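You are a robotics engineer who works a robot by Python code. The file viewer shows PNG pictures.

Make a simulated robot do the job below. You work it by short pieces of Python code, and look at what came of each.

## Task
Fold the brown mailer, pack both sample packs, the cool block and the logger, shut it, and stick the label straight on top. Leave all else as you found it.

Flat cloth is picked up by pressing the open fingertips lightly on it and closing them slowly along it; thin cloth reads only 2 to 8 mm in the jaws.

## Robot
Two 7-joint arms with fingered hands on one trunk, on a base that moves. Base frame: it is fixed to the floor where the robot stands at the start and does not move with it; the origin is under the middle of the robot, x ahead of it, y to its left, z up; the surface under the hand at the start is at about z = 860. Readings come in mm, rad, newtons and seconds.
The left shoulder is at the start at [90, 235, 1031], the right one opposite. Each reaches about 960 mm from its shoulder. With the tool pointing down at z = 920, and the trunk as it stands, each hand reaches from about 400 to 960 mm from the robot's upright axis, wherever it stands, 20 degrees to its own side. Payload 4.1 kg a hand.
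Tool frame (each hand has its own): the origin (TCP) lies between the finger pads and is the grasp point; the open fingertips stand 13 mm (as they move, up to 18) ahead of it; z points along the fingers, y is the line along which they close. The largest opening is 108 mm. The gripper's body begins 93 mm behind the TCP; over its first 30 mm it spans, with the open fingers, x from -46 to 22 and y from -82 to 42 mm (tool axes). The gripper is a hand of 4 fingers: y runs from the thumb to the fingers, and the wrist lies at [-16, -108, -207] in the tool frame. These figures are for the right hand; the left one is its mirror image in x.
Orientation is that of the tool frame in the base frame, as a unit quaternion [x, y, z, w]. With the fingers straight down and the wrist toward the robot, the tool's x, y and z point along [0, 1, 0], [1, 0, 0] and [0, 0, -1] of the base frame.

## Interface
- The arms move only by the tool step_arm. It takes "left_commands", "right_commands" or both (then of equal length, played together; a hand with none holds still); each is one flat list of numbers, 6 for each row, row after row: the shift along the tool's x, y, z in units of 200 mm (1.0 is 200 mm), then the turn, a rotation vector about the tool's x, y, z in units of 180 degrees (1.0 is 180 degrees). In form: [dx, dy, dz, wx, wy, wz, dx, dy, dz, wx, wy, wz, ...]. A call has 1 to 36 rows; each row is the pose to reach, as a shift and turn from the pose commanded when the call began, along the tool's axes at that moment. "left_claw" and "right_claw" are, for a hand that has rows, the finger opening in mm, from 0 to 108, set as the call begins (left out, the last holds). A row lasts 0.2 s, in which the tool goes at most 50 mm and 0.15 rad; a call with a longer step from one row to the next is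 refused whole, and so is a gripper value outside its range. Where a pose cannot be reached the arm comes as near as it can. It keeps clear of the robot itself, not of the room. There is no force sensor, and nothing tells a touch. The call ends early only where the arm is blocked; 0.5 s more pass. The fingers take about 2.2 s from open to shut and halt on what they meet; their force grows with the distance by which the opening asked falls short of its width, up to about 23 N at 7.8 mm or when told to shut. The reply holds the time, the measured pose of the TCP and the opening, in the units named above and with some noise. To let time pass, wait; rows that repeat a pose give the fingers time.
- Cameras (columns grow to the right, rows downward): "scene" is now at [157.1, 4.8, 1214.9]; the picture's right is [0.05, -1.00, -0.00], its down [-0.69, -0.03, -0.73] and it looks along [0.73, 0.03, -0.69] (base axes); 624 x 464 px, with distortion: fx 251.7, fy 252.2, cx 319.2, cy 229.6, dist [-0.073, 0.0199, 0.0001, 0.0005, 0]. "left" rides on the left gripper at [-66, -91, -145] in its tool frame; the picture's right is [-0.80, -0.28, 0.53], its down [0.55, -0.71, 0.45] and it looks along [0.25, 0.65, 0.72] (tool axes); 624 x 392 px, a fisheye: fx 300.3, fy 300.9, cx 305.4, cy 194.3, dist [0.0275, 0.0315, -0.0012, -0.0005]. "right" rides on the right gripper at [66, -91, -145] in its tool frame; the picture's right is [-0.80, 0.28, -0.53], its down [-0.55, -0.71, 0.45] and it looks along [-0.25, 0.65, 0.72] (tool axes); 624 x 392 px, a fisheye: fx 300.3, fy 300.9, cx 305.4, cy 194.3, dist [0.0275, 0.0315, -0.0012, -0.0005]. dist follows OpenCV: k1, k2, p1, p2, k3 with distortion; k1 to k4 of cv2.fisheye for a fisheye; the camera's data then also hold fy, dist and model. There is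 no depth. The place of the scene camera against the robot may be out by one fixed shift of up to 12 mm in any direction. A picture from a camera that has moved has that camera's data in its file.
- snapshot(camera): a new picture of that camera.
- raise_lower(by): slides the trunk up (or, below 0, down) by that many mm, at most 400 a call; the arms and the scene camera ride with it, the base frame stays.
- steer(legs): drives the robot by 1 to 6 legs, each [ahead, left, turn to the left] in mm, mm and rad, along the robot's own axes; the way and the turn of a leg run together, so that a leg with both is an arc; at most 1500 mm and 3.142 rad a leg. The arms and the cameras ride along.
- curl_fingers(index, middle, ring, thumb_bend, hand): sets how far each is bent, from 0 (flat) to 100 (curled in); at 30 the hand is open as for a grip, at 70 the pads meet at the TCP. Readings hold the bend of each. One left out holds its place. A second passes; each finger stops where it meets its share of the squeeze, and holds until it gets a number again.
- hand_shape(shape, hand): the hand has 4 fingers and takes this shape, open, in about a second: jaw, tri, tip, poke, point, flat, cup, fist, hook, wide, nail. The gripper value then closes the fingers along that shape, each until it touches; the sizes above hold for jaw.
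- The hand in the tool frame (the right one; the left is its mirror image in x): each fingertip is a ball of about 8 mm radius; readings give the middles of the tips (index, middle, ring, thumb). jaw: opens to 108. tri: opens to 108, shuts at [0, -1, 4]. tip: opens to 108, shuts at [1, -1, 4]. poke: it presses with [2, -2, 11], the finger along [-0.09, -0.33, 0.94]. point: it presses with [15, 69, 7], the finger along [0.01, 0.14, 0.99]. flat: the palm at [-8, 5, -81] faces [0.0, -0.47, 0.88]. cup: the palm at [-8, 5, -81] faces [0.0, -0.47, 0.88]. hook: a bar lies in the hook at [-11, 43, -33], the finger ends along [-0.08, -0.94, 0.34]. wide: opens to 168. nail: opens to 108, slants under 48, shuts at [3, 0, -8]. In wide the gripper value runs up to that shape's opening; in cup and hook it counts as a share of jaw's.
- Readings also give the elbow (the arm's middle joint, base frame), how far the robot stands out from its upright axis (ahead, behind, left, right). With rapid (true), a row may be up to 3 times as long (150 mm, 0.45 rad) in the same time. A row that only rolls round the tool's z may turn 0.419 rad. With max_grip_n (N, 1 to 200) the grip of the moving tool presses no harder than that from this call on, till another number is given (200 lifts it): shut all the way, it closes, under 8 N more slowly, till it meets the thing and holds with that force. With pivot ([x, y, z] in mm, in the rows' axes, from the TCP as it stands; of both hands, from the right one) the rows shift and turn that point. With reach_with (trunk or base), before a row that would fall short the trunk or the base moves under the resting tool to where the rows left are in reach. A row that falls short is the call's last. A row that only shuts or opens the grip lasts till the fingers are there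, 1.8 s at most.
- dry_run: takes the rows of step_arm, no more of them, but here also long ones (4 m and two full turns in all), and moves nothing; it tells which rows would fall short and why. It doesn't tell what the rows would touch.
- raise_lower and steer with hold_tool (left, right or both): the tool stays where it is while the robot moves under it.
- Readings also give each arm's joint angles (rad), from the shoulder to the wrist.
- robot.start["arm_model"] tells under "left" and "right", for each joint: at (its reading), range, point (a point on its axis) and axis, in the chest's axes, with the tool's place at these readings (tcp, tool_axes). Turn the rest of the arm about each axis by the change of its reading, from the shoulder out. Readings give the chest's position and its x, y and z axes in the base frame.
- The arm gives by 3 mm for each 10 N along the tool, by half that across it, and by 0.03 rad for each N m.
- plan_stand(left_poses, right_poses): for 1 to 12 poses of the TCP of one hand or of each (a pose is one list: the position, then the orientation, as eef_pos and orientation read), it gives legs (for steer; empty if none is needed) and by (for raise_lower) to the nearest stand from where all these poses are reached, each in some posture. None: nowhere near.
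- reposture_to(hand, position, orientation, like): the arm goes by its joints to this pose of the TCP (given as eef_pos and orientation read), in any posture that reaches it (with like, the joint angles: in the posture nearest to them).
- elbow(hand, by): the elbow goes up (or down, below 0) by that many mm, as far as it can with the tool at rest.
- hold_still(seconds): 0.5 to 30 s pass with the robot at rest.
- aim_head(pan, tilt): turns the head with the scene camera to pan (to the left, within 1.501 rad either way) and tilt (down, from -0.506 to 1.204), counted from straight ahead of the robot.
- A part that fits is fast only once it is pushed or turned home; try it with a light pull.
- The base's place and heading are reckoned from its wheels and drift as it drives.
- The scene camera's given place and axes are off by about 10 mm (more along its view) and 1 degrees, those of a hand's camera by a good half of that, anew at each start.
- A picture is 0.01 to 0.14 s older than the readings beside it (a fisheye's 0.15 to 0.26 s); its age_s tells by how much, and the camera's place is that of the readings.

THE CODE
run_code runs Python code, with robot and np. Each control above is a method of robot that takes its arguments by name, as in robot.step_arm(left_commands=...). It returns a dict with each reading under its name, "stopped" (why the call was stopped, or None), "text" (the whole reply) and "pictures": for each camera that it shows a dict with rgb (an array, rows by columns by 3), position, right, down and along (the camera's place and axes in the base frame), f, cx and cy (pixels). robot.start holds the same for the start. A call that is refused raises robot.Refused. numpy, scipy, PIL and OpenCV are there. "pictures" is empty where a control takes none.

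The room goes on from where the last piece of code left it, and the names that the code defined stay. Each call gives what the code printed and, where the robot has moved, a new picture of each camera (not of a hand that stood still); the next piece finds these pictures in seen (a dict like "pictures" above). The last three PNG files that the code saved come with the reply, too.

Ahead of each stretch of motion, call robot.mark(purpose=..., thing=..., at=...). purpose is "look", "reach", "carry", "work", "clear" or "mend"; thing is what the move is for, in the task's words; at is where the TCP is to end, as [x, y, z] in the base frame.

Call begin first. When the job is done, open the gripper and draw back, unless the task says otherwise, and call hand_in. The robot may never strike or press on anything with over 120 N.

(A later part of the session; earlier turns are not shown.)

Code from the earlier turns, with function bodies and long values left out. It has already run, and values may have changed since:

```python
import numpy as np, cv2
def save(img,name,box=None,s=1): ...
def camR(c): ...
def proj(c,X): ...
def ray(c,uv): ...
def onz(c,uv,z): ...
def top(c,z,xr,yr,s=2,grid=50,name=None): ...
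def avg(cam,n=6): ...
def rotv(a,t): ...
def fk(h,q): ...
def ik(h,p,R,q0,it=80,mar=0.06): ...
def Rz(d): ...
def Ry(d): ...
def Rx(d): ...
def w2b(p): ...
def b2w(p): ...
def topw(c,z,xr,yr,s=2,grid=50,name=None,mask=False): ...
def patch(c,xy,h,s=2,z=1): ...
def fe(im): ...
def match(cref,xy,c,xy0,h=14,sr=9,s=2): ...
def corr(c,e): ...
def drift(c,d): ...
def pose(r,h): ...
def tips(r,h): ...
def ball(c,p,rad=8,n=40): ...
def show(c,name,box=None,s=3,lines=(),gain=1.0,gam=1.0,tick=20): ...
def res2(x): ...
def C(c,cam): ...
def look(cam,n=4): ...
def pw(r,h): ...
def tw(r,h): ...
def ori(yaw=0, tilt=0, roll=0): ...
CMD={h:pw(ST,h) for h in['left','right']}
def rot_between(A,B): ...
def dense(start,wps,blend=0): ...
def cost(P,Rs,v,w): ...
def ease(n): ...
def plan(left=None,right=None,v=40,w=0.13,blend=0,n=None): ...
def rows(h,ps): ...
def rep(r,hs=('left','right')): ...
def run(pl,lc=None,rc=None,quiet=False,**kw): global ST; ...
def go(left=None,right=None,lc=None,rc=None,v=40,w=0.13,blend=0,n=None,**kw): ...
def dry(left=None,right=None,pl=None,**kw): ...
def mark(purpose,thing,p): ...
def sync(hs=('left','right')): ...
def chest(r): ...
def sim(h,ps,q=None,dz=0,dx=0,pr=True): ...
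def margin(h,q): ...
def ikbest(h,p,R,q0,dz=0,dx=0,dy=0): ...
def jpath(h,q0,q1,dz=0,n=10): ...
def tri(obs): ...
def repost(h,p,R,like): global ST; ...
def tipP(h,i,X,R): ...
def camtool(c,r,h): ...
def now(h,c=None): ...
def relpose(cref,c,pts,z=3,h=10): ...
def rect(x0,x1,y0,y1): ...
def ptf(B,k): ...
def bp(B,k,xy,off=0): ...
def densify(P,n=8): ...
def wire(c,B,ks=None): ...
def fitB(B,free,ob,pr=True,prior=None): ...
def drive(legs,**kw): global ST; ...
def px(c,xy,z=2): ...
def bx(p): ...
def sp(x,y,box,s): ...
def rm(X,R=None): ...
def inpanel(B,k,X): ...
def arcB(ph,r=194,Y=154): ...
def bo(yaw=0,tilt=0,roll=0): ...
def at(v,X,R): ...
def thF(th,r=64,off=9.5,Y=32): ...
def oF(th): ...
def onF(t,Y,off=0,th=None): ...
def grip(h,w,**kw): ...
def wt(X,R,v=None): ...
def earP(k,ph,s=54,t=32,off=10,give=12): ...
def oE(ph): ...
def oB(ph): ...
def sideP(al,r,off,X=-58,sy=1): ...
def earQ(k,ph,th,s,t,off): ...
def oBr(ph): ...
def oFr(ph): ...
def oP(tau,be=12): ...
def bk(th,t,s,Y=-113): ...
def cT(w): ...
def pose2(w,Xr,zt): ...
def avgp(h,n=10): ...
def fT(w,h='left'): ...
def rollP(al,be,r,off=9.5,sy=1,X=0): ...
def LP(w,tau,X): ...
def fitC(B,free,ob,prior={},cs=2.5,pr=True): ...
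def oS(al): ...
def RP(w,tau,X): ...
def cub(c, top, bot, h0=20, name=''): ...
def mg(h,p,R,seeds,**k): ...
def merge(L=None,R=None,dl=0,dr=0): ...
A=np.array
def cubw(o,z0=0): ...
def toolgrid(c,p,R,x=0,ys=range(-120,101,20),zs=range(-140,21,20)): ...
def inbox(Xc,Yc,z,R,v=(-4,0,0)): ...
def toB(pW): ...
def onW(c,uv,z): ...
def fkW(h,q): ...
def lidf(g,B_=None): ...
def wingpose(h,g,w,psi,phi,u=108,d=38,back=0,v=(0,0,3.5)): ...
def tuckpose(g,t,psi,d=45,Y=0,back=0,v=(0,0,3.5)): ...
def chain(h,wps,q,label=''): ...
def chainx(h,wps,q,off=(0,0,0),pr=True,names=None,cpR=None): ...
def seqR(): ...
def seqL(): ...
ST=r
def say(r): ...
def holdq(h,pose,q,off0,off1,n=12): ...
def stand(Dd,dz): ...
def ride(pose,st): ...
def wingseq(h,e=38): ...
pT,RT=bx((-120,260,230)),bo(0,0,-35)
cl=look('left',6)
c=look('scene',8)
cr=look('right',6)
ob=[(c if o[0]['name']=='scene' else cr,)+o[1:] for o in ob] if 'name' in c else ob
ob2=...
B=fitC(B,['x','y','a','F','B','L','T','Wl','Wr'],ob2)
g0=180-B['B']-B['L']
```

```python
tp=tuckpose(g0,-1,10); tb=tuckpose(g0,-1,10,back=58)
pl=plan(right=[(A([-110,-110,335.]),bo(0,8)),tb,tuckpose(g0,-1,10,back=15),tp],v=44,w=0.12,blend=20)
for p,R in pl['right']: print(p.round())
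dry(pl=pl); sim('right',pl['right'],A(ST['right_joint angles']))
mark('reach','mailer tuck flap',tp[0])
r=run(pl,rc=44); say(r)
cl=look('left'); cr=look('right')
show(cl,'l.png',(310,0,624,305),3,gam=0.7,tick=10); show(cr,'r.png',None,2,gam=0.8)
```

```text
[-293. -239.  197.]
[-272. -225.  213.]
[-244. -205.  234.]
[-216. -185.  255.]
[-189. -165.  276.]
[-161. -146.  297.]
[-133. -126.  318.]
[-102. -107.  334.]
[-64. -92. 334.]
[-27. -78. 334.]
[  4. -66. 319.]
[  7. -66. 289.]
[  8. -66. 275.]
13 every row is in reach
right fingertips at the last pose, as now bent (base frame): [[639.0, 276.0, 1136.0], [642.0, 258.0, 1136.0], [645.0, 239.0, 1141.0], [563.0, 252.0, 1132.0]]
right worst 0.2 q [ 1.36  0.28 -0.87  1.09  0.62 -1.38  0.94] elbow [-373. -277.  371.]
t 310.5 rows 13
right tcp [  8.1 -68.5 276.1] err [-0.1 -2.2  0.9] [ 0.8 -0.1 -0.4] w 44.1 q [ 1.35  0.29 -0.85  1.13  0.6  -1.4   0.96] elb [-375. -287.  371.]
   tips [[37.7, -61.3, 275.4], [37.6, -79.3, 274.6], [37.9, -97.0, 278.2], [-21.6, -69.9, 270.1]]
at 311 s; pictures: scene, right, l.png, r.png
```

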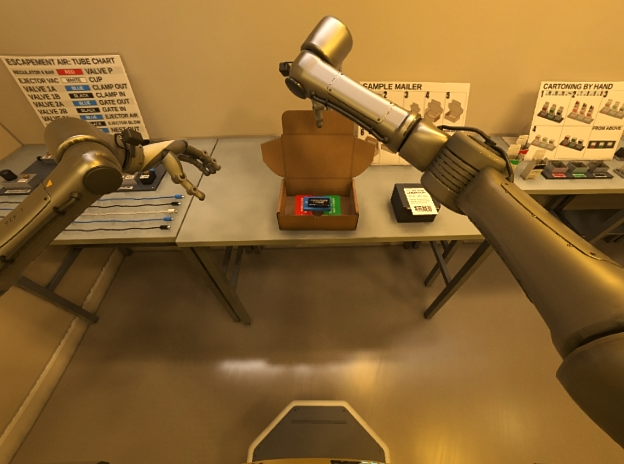

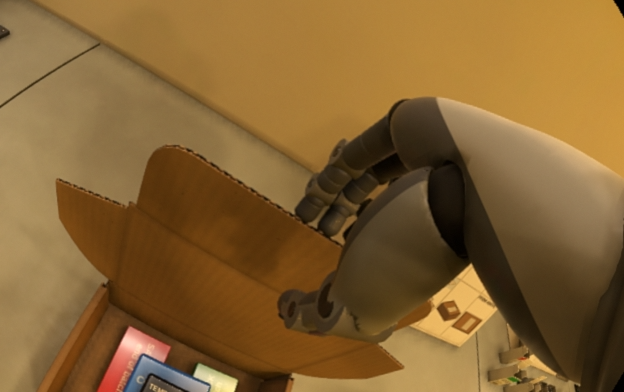

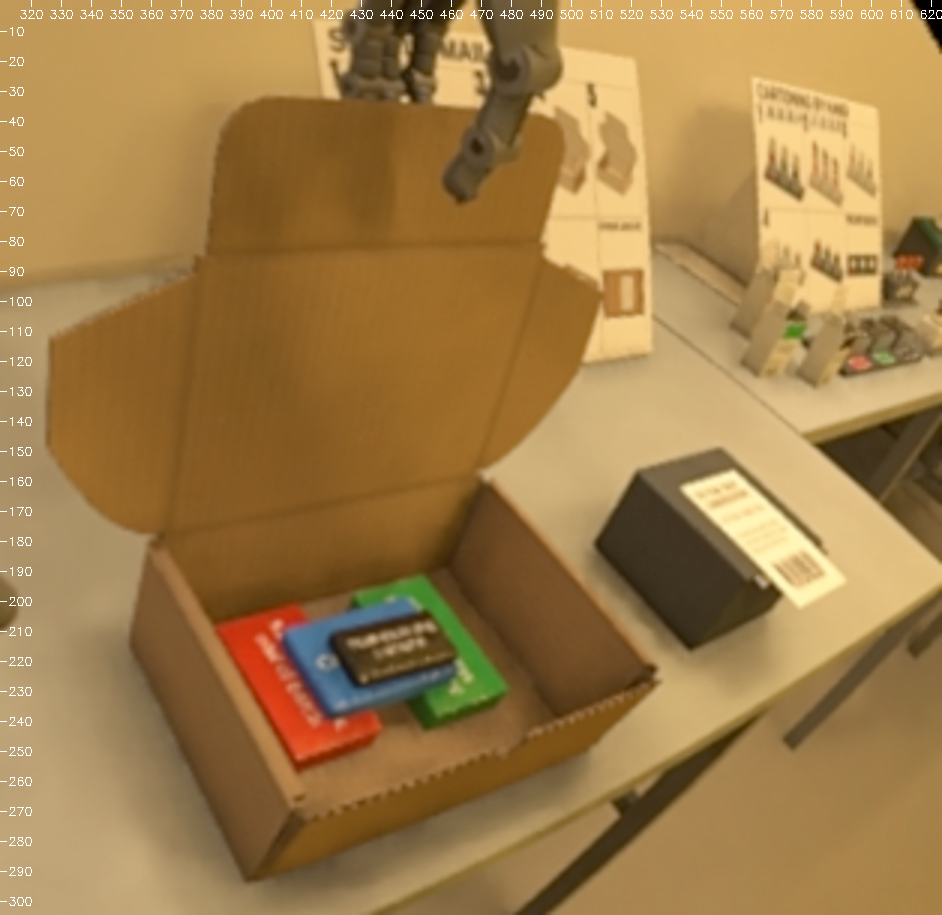

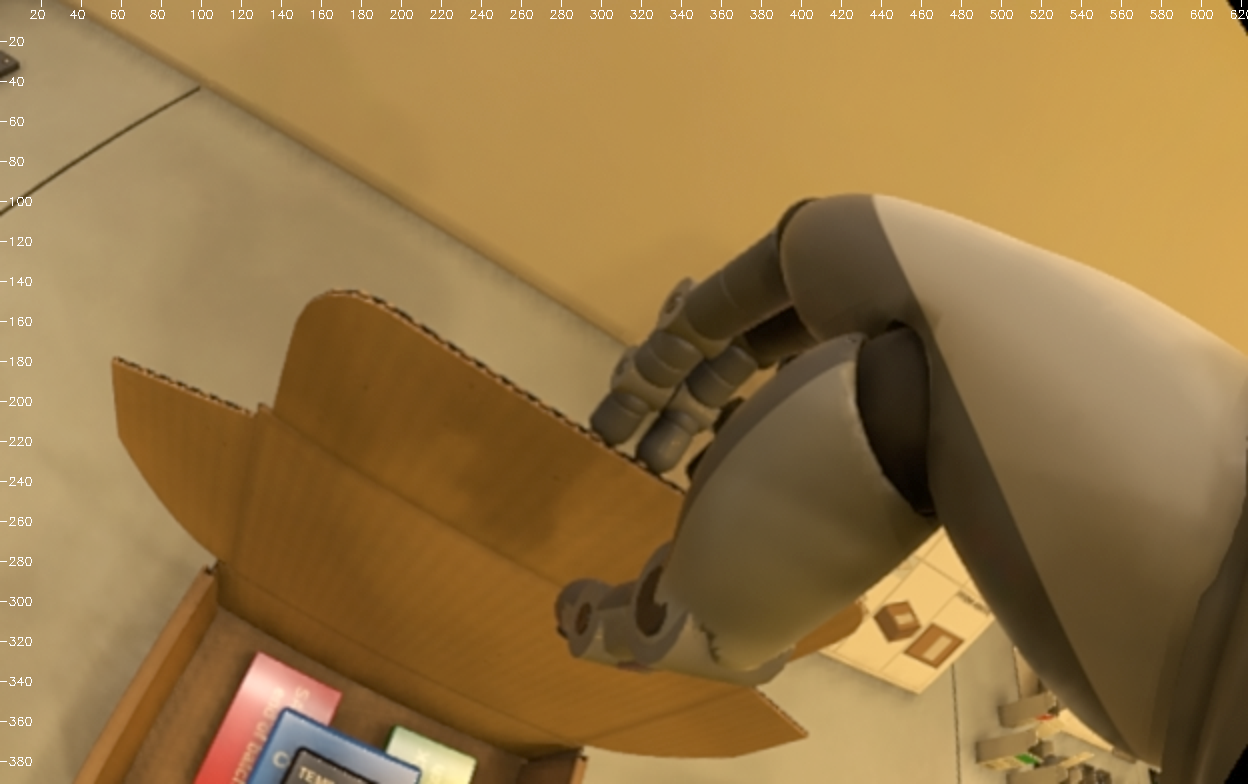

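```python
r=go(right=[CMD['right']],rc=0,n=1,max_grip_n=15); print(r['right_fingertips'])
def sched(f,keys,n):
    K=A(keys,float); s=np.linspace(0,len(K)-1,n+1)[1:]
    return [f(*[np.interp(x,range(len(K)),K[:,j]) for j in range(K.shape[1])]) for x in s]
keys=[(g0,-1,10),(g0-0.5,8,26),(g0-1.5,26,44),(g0-2.5,48,59),(g0-3,71,71),(g0-3,93,80)]
ps=sched(tuckpose,keys,15); pl={'right':ps}
dry(pl=pl); sim('right',ps,A(ST['right_joint angles']))
cl=look('left'); show(cl,'l.png',(310,0,624,305),3,gam=0.7,tick=10,lines=wire(cl,B,['L','T','F']))
```

```text
t 313.8 rows 1
right tcp [  8.7 -66.5 276.5] err [ 0.6 -0.2  1.3] [ 0.9  0.1 -0.4] w 0.1 q [ 1.35  0.29 -0.85  1.13  0.61 -1.41  0.96] elb [-371. -284.  368.]
   tips [[12.4, -57.1, 271.2], [12.9, -77.0, 272.5], [12.5, -93.2, 277.0], [-2.0, -64.7, 271.7]]
[[9.5, 2.9, 5.7], [-10.4, 4.3, 4.2], [-26.5, 5.0, -0.6], [1.3, -11.1, 4.1]]
15 every row is in reach
right fingertips at the last pose, as now bent (base frame): [[545.0, 264.0, 1093.0], [547.0, 244.0, 1094.0], [546.0, 226.0, 1096.0], [541.0, 254.0, 1079.0]]
right worst 0.0 q [ 0.9   0.37 -1.22  1.26 -1.14 -1.21  2.03] elbow [-448. -355.  208.]
at 314 s; pictures: scene, right, l.png
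```

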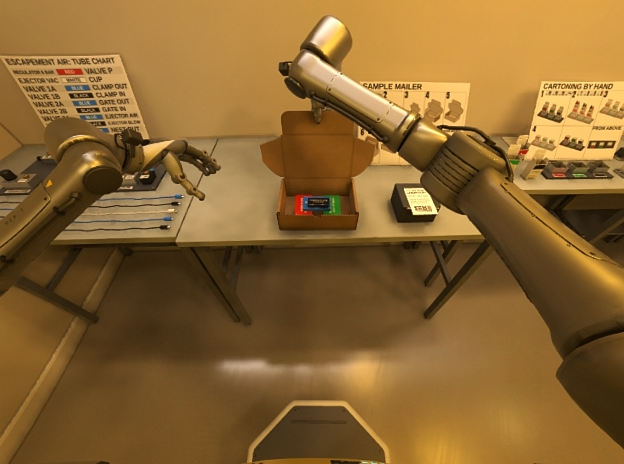

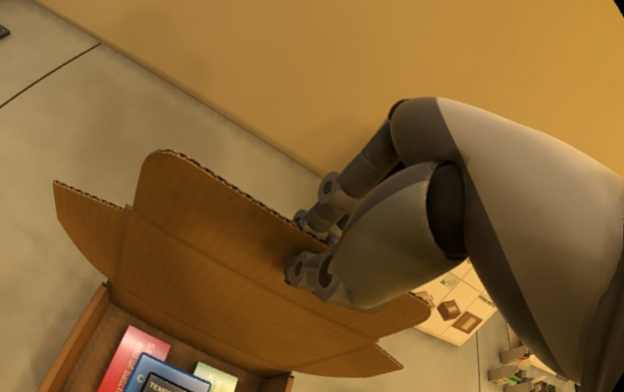

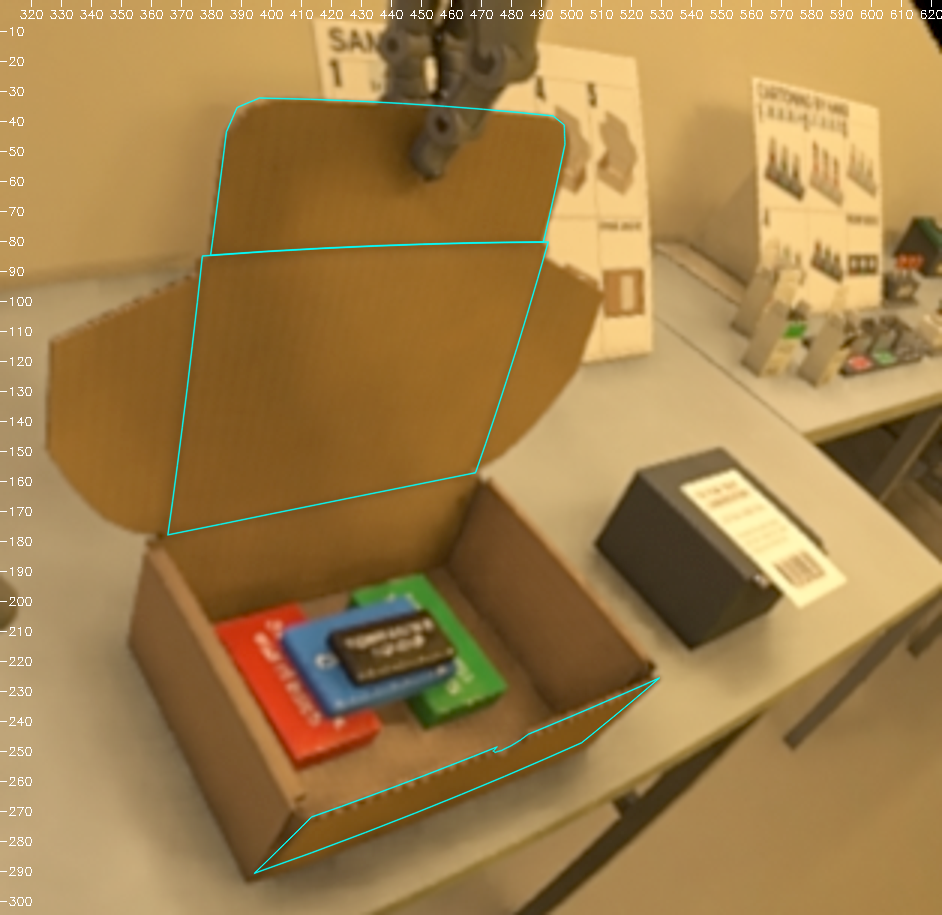

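```python
ps=sched(lambda g,t,psi: tuckpose(g,t,psi,v=(0,-2,4)),keys,15)
mark('work','mailer tuck flap',ps[-1][0])
r=run({'right':ps[:8]}); say(r); print(r['right_fingertips'])
Bq=dict(B); Bq['L']=180-B['B']-(g0-2.2); Bq['T']=41
cl=look('left'); cr=look('right'); show(cl,'l.png',(310,0,624,305),3,gam=0.7,tick=10,lines=wire(cl,Bq,['L','T','F']))
```

```text
t 315.9 rows 8
right tcp [-31.4 -65.5 270.6] err [ 0.1 -0.6  3.1] [ 0.7  0.  -0.3] w 0.1 q [ 1.    0.4  -1.06  1.54 -0.43 -1.21  1.49] elb [-429. -362.  248.]
   tips [[-26.3, -55.3, 269.3], [-25.4, -76.6, 271.8], [-27.7, -94.0, 275.0], [-35.2, -63.9, 259.5]]
[[10.4, 1.9, 4.5], [-10.8, 5.1, 4.1], [-28.3, 6.7, 0.7], [1.3, -11.1, 4.1]]
at 316 s; pictures: scene, right, l.png
```

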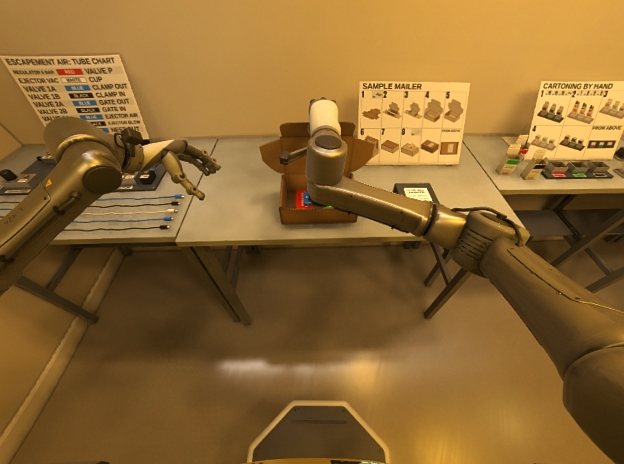

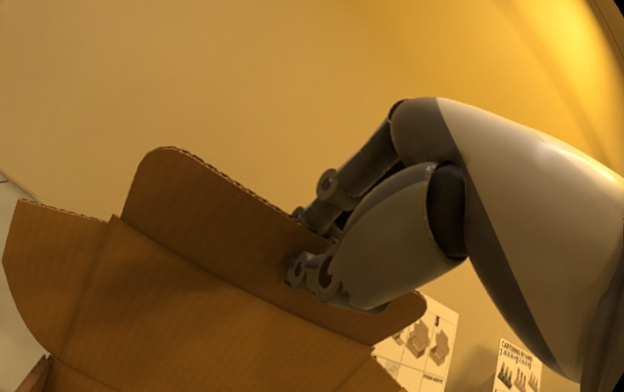

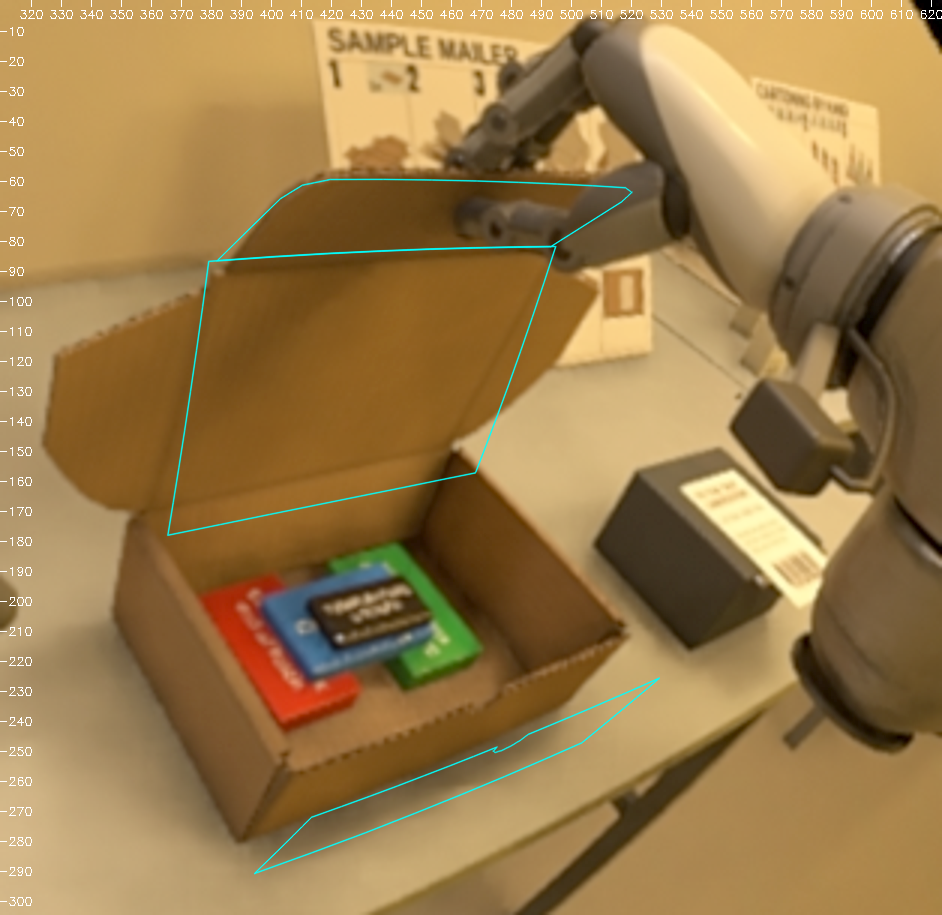

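```python
cl=look('left',6); cr=look('right',6); c=look('scene',8)
show(cl,'l.png',(315,40,545,300),4,gam=0.6,tick=10); show(c,'s.png',(250,110,385,235),8,gam=0.7,tick=10); show(cr,'r.png',(0,130,450,392),3,gam=0.6,tick=10)
```

```text
at 316 s; pictures: l.png, s.png, r.png
```

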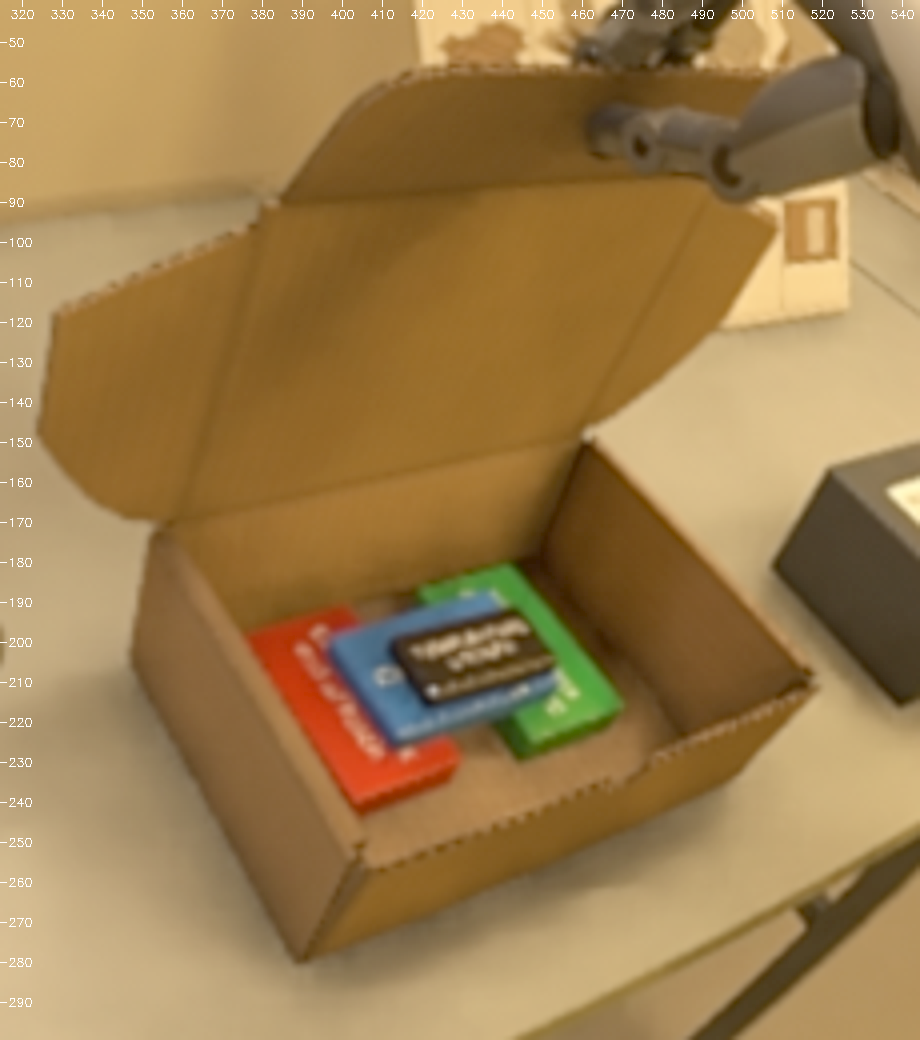

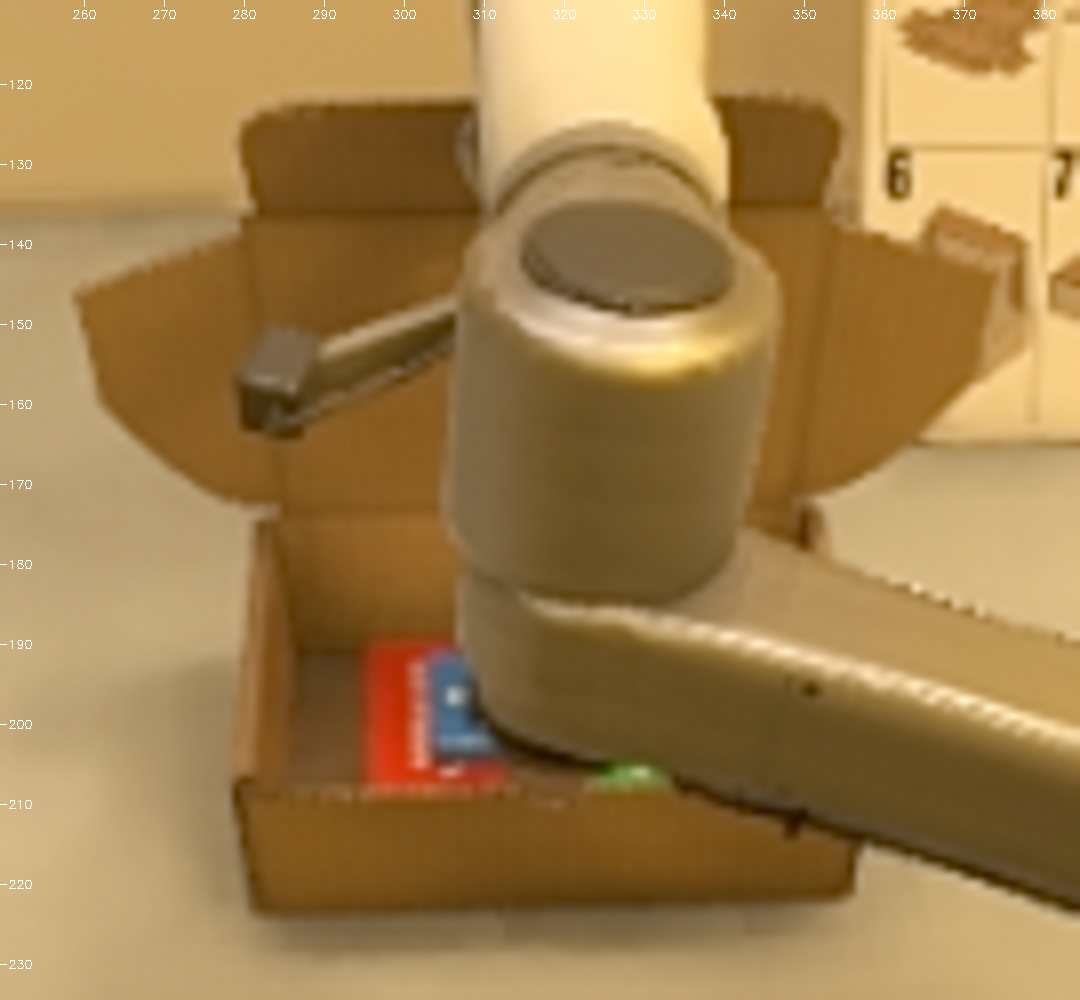

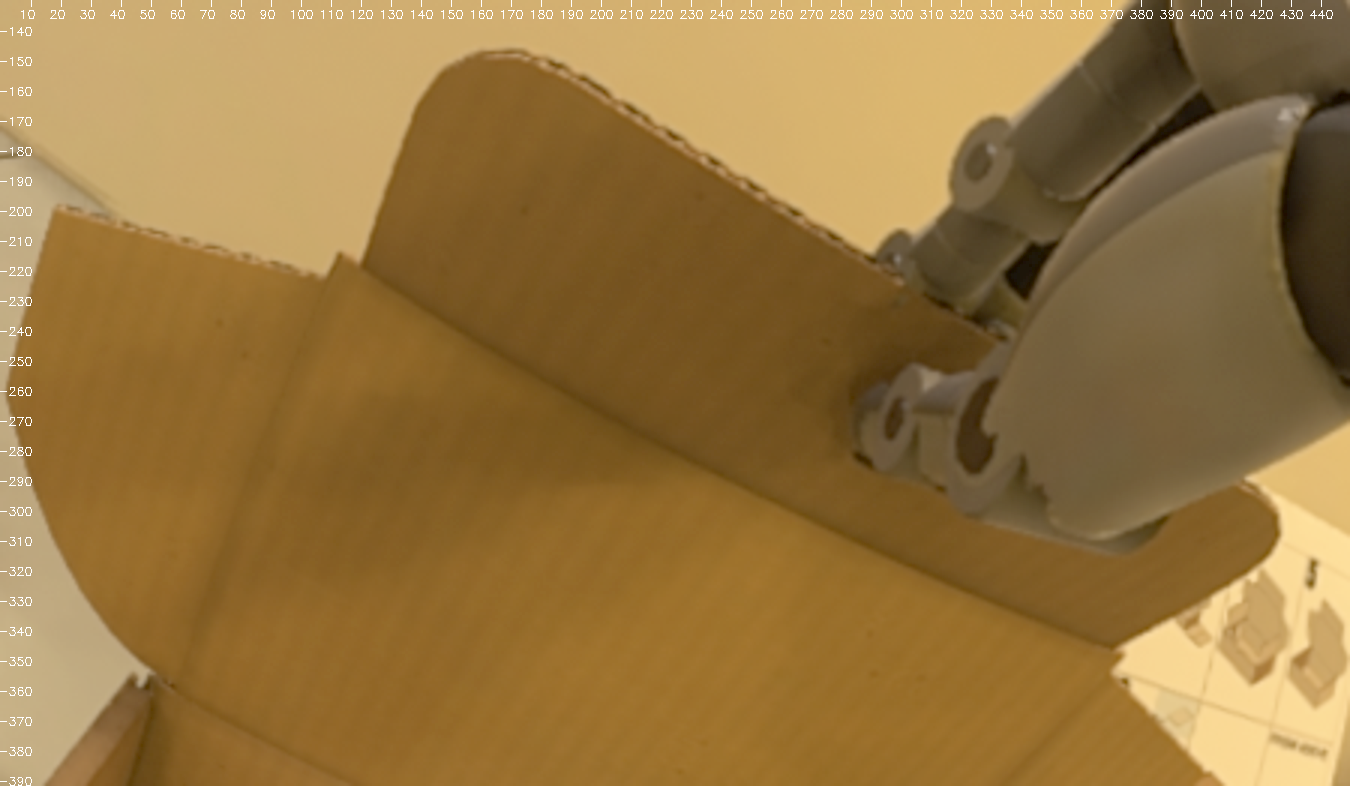

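```python
ob=[(c,'base',(-79,119),(281,223.2)),(c,'base',(-79,-119),(356,221.2)),(c,'L',(303,107),(279.5,136.3)),(c,'L',(303,-107),(354,135.3)),(c,'L',(154,107),(284.3,173.5)),(c,'Wl',(272,172),(258.5,146.5)),(c,'F',(-152.5,114.7),(278.8,208.7)),(c,'T',(370,87),(286,122.6)),(c,'T',(370,-87),(348,121.4)),
(cl,'L',(303,107),(380.5,89.5)),(cl,'Wl',(272,172),(328,117.5)),(cl,'Wl',(218,172),(323.5,148)),(cl,'L',(154,107),(359,170.5)),(cl,'L',(154,-107),(460.5,149)),(cl,'Wr',(272,-172),(509,96)),(cl,'F',(-152.5,-114.7),(519,211)),(cl,'F',(-152.5,114.7),(404.5,256.5)),(cl,'base',(-79,119),(389.5,279.5)),(cl,'base',(79,119),(347.5,205.5)),
(cr,'L',(303,107),(112.5,213.5)),(cr,'L',(303,-107),(374.5,348)),(cr,'Wl',(272,172),(17.5,198)),(cr,'T',(356,101),(141,160)),(cr,'T',(356,-101),(425,312))]
B0=dict(B); B.update(x=-68,L=8,T=30)
B=fitC(B,['x','y','a','F','B','L','T','Wl','Wr','pitch','z'],ob,prior={'B':(88,2)} if False else {})
print(180-B['B']-B['L'])
pm,Rm=pw(ST,'right'); print(inpanel(B,'T',pm+Rm@A([0,-3,4])), inpanel(B,'T',tw(ST,'right')[3]), inpanel(B,'T',tw(ST,'right')[1]))
```

```text
{'x': -68.6, 'y': -63.5, 'a': -0.1, 'F': 83.7, 'B': 90.9, 'L': 5.9, 'T': 27.1, 'Wl': -0.3, 'Wr': -0.5, 'pitch': 0.5, 'z': 2.4} z 2.4 cam [('scene', array([-1.7,  0.7, -0.7])), ('left', array([-0.8, -0.9, -0.4])), ('right', array([3.2, 0.2, 1.2]))] res [-0.2  0.6 -0.4  0.7 -0.2 -0.5 -0.4 -0.9  0.5  0.3  0.3 -1.3  0.3 -0.4 -2.5  0.8  2.   0.8 -0.2  0.7  0.4 -0.6  0.7  0.6 -0.1  0.3 -1.6 -0.1  0.1 -0.2  0.3 -0.4  2.8
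 -0.2 -1.1  1.4 -1.6 -1.5 -0.2 -0.2  0.2  0.3  0.2  0.4  0.7 -4.3 -2.4  6.8]
83.23364212821434
[347.49  -1.91  -3.23] [345.04  -0.33   4.43] [349.87 -12.98 -10.59]
at 316 s; pictures: none, as the robot has not moved
```

```python
B.update(pitch=0,z=1.8,B=90,L=6.8); g1=83.2
f=lambda g,t,psi: tuckpose(g,t,psi,d=44.5,Y=-2,v=(0,-3,4))
print(f(g1,27,45)[0],CMD['right'][0], f(g1,27,45)[1][:,2],CMD['right'][1][:,2])
keys=[(g1,27,45),(g1+0.5,44,47),(g1+1,61,57),(g1+1.5,78,69),(g1+2,94,80)]
ps=sched(f,keys,10)
for p,R in ps: print(p.round(1),np.degrees(np.arctan2(R[0,2],-R[2,2])).round())
dry(pl={'right':ps})
```

```text
[-35.25 -65.59 268.56] [-31.44 -64.87 267.53] [ 0.79 -0.   -0.62] [ 0.77 -0.03 -0.64]
[-38.9 -65.6 265.5] 52.0
[-42.1 -65.6 262. ] 53.0
[-45.  -65.6 258.1] 55.0
[-47.6 -65.6 253.7] 59.0
[-49.7 -65.6 249.1] 63.0
[-51.3 -65.6 244.1] 67.0
[-52.3 -65.6 239. ] 72.0
[-52.7 -65.6 233.8] 76.0
[-52.5 -65.6 228.8] 81.0
[-51.7 -65.6 223.8] 85.0
10 every row is in reach
right fingertips at the last pose, as now bent (base frame): [[544.0, 263.0, 1088.0], [548.0, 243.0, 1091.0], [549.0, 224.0, 1092.0], [544.0, 253.0, 1075.0]]
at 316 s; pictures: scene
```

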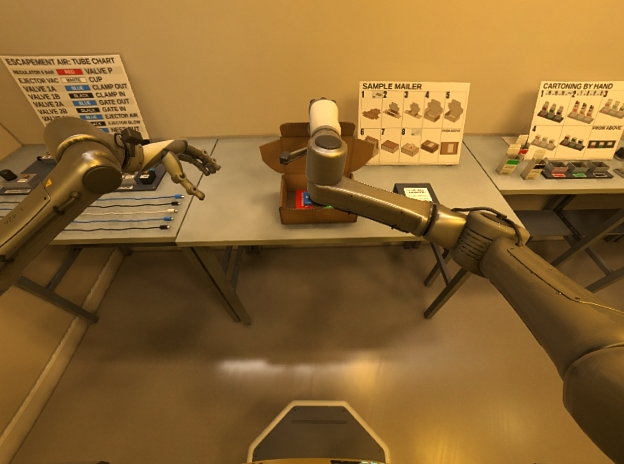

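```python
OFF=A([3,0,-1.5])
ps=[(p+OFF,R) for p,R in ps]
mark('work','mailer tuck flap',ps[-1][0])
r=run({'right':ps}); say(r); print(r['right_fingertips'])
Bq=dict(B); Bq['L']=180-B['B']-(g1+2); Bq['T']=94
cl=look('left',6); cr=look('right'); c=look('scene'); show(cl,'l.png',(310,40,570,300),4,gam=0.6,tick=10,lines=wire(cl,Bq,['L','T','F'])); show(cl,'l2.png',(310,40,570,300),4,gam=0.6,tick=10)
```

```text
t 318.5 rows 10
right tcp [-49.6 -67.2 227.5] err [-0.8 -1.7  5.2] [ 0.3 -0.8  0. ] w 0.1 q [ 0.9   0.36 -1.23  1.15 -1.33 -1.24  2.21] elb [-455. -355.  204.]
   tips [[-44.5, -60.4, 232.1], [-44.9, -77.3, 232.2], [-49.8, -94.0, 232.0], [-47.2, -67.1, 218.3]]
[[6.9, 4.9, 4.7], [-10.0, 5.1, 4.3], [-26.7, 4.6, -0.6], [0.1, -9.0, 3.1]]
at 318 s; pictures: scene, right, l.png, l2.png
```

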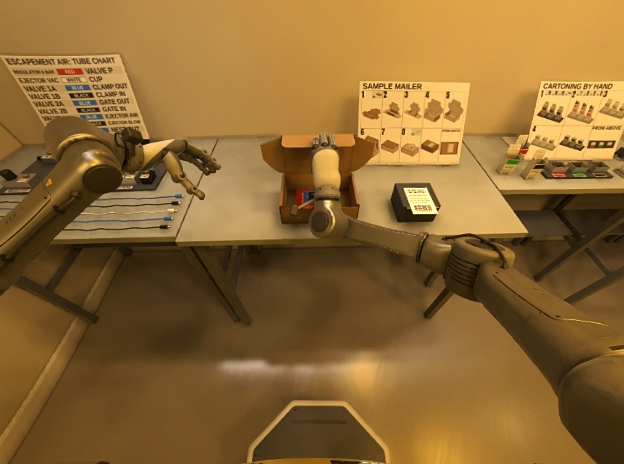

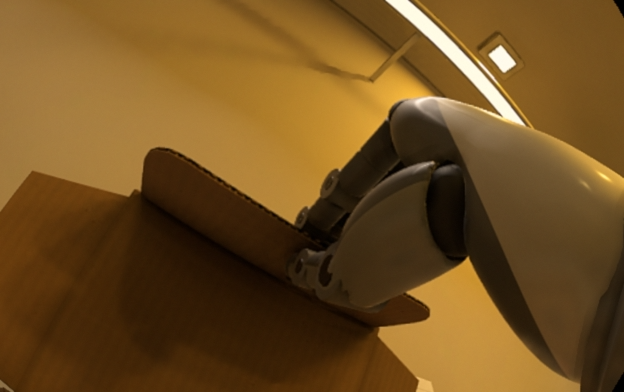

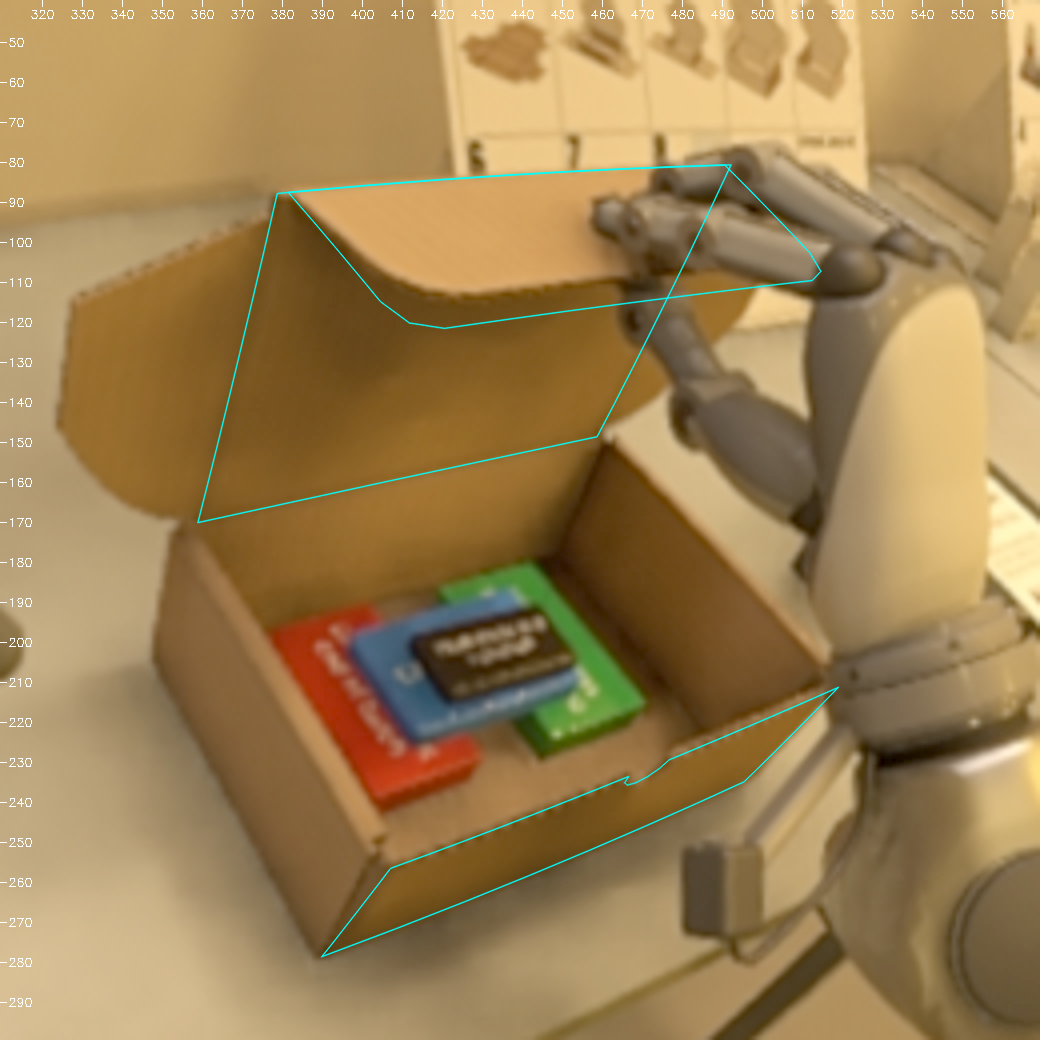

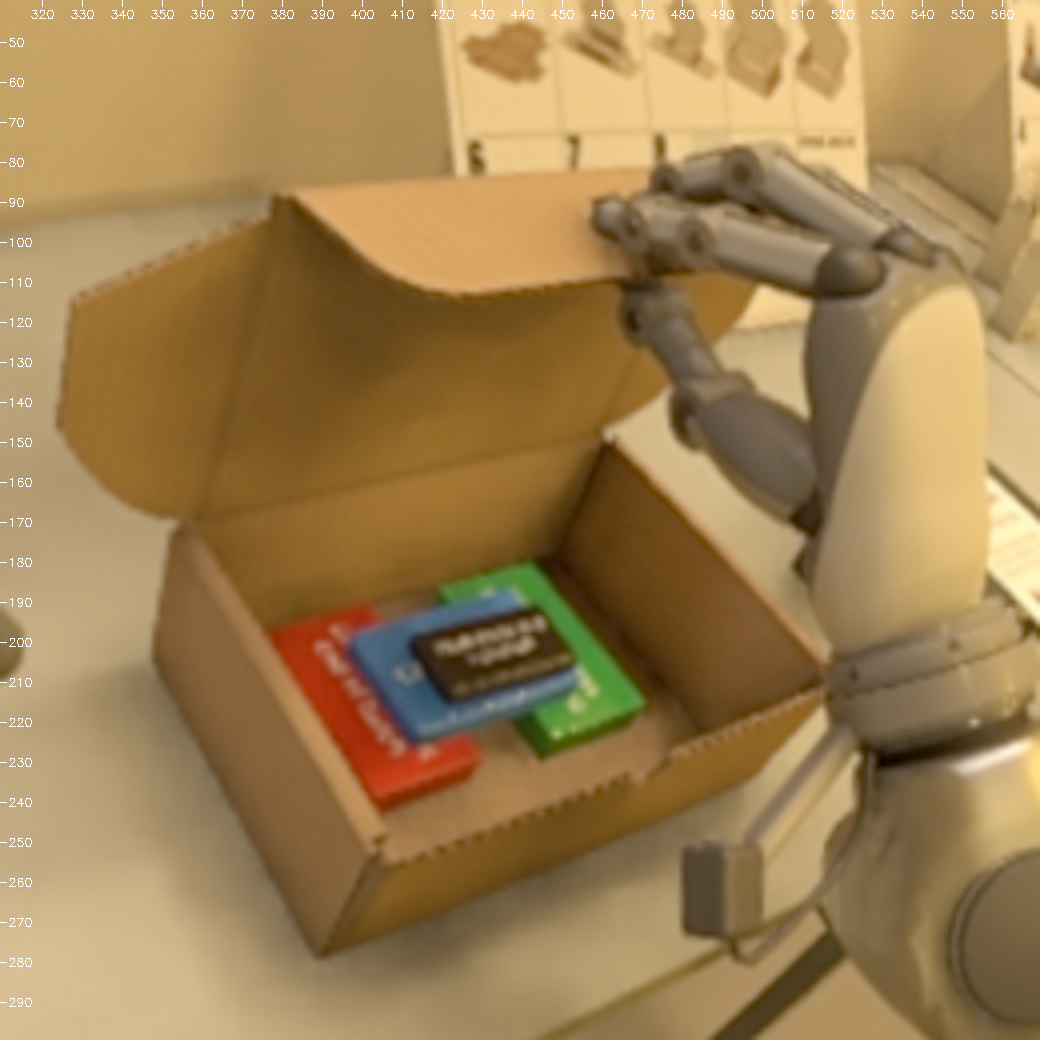

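```python
g2=88
f=lambda g,t,psi,back=0: tuckpose(g,t,psi,d=44.5,Y=-2,v=(0,-3,4),back=back)
preR=wingpose('right',g2,0,10,58,back=75); preL=wingpose('left',g2,0,10,58,back=75)
plR=plan(right=[f(86,75,72),f(87,58,60,8),f(88,52,55,55),(bx((-30,-150,275)),bo(0,35,20)),(bx((25,-225,250)),bo(-8,10,48)),preR],v=32,w=0.125,blend=15)
plL=plan(left=[(bx((20,245,235)),bo(8,0,-50)),preL],v=26,w=0.1,blend=20)
pl=merge(plL,plR,len(plR['right'])-len(plL['left']),0)
for a,b in zip(pl['left'],pl['right']): print(a[0].round(),b[0].round(),b[1][:,2].round(2))
dry(pl=pl)
qr,_=sim('right',pl['right'],A(ST['right_joint angles'])); ql,_=sim('left',pl['left'],A(ST['left_joint angles']))
```

```text
[-202.  200.  230.] [-49. -66. 227.] [ 0.99 -0.   -0.13]
[-202.  200.  230.] [-49. -66. 237.] [ 0.97 -0.   -0.22]
[-202.  200.  230.] [-48. -66. 248.] [ 0.94 -0.   -0.34]
[-202.  200.  230.] [-50. -66. 258.] [ 0.89 -0.   -0.45]
[-202.  200.  230.] [-71. -66. 280.] [ 0.85 -0.   -0.52]
[-202.  200.  230.] [-83. -88. 286.] [ 0.81  0.05 -0.59]
[-202.  200.  230.] [ -87. -118.  284.] [ 0.75  0.12 -0.65]
[-202.  200.  230.] [ -91. -149.  281.] [ 0.69  0.2  -0.7 ]
[-193.  199.  230.] [ -95. -180.  278.] [ 0.62  0.27 -0.74]
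[-174.  197.  231.] [ -97. -210.  275.] [ 0.54  0.34 -0.77]
[-149.  194.  232.] [ -89. -227.  270.] [ 0.48  0.41 -0.77]
[-124.  191.  233.] [ -78. -242.  266.] [ 0.42  0.49 -0.76]
[-99. 188. 233.] [ -67. -256.  261.] [ 0.35  0.57 -0.74]
[-74. 185. 234.] [ -57. -271.  256.] [ 0.29  0.64 -0.71]
[-50. 179. 234.] [ -46. -285.  251.] [ 0.23  0.71 -0.67]
[-29. 165. 232.] [ -29. -283.  241.] [ 0.2   0.77 -0.61]
[-15. 153. 229.] [ -15. -277.  232.] [ 0.18  0.82 -0.55]
[ -8. 147. 228.] [  -9. -274.  228.] [ 0.17  0.83 -0.52]
18 every row is in reach
left fingertips at the last pose, as now bent (base frame): [[593.0, 479.0, 1095.0], [589.0, 488.0, 1080.0], [586.0, 500.0, 1065.0], [500.0, 454.0, 1080.0]]
right fingertips at the last pose, as now bent (base frame): [[627.0, 62.0, 1092.0], [628.0, 52.0, 1078.0], [628.0, 40.0, 1066.0], [613.0, 57.0, 1088.0]]
right worst 0.2 q [ 1.03  0.95 -0.99  1.4   1.59 -0.39  0.94] elbow [-479. -533.  350.]
left worst 0.2 q [ 0.72  0.67 -0.34  1.5   1.09 -0.82  0.98] elbow [-471.  384.  224.]
at 318 s; pictures: scene
```

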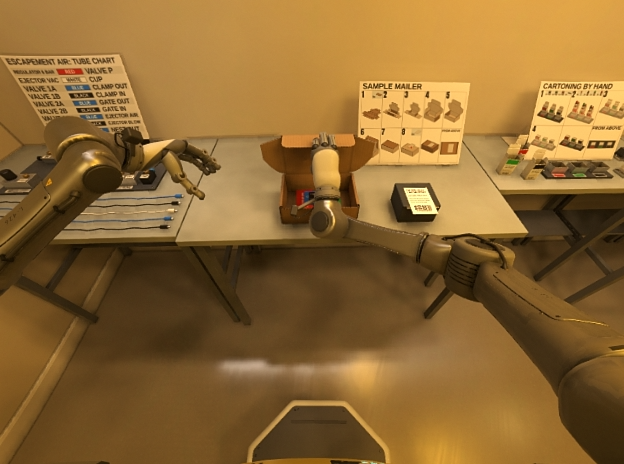

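```python
mark('reach','mailer wings',preR[0])
r=run(pl,lc=44,rc=44); say(r)
c=look('scene',8); cl=look('left',6); cr=look('right',6)
Bq=dict(B); Bq['L']=180-B['B']-g2; Bq['T']=50
ks=['L','T','F','Wl','Wr']
show(c,'s.png',(230,100,400,235),7,gam=0.7,tick=10,lines=wire(c,Bq,ks)); show(cl,'l.png',None,2,gam=0.7,lines=wire(cl,Bq,ks)); show(cr,'r.png',None,2,gam=0.7,lines=wire(cr,Bq,ks))
```

```text
t 323.2 rows 18
left tcp [ -7.5 149.1 224.2] err [ 0.5  2.2 -3.7] [0.  0.1 0. ] w 44.3 q [ 0.71  0.68 -0.32  1.52  1.09 -0.82  0.98] elb [-477.  386.  224.]
   tips [[22.9, 146.6, 230.2], [21.4, 156.2, 214.4], [21.8, 167.9, 201.2], [-37.1, 142.6, 219.5]]
right tcp [  -7.5 -275.1  227.9] err [ 1.2 -0.9 -0. ] [ 0.6 -0.1 -0.2] w 43.5 q [ 1.06  0.98 -1.06  1.43  1.59 -0.34  0.99] elb [-478. -544.  360.]
   tips [[23.9, -273.1, 233.6], [20.9, -281.4, 218.5], [19.9, -294.4, 205.7], [-36.8, -269.4, 222.6]]
at 323 s; pictures: scene, right, left, s.png, l.png, r.png
```

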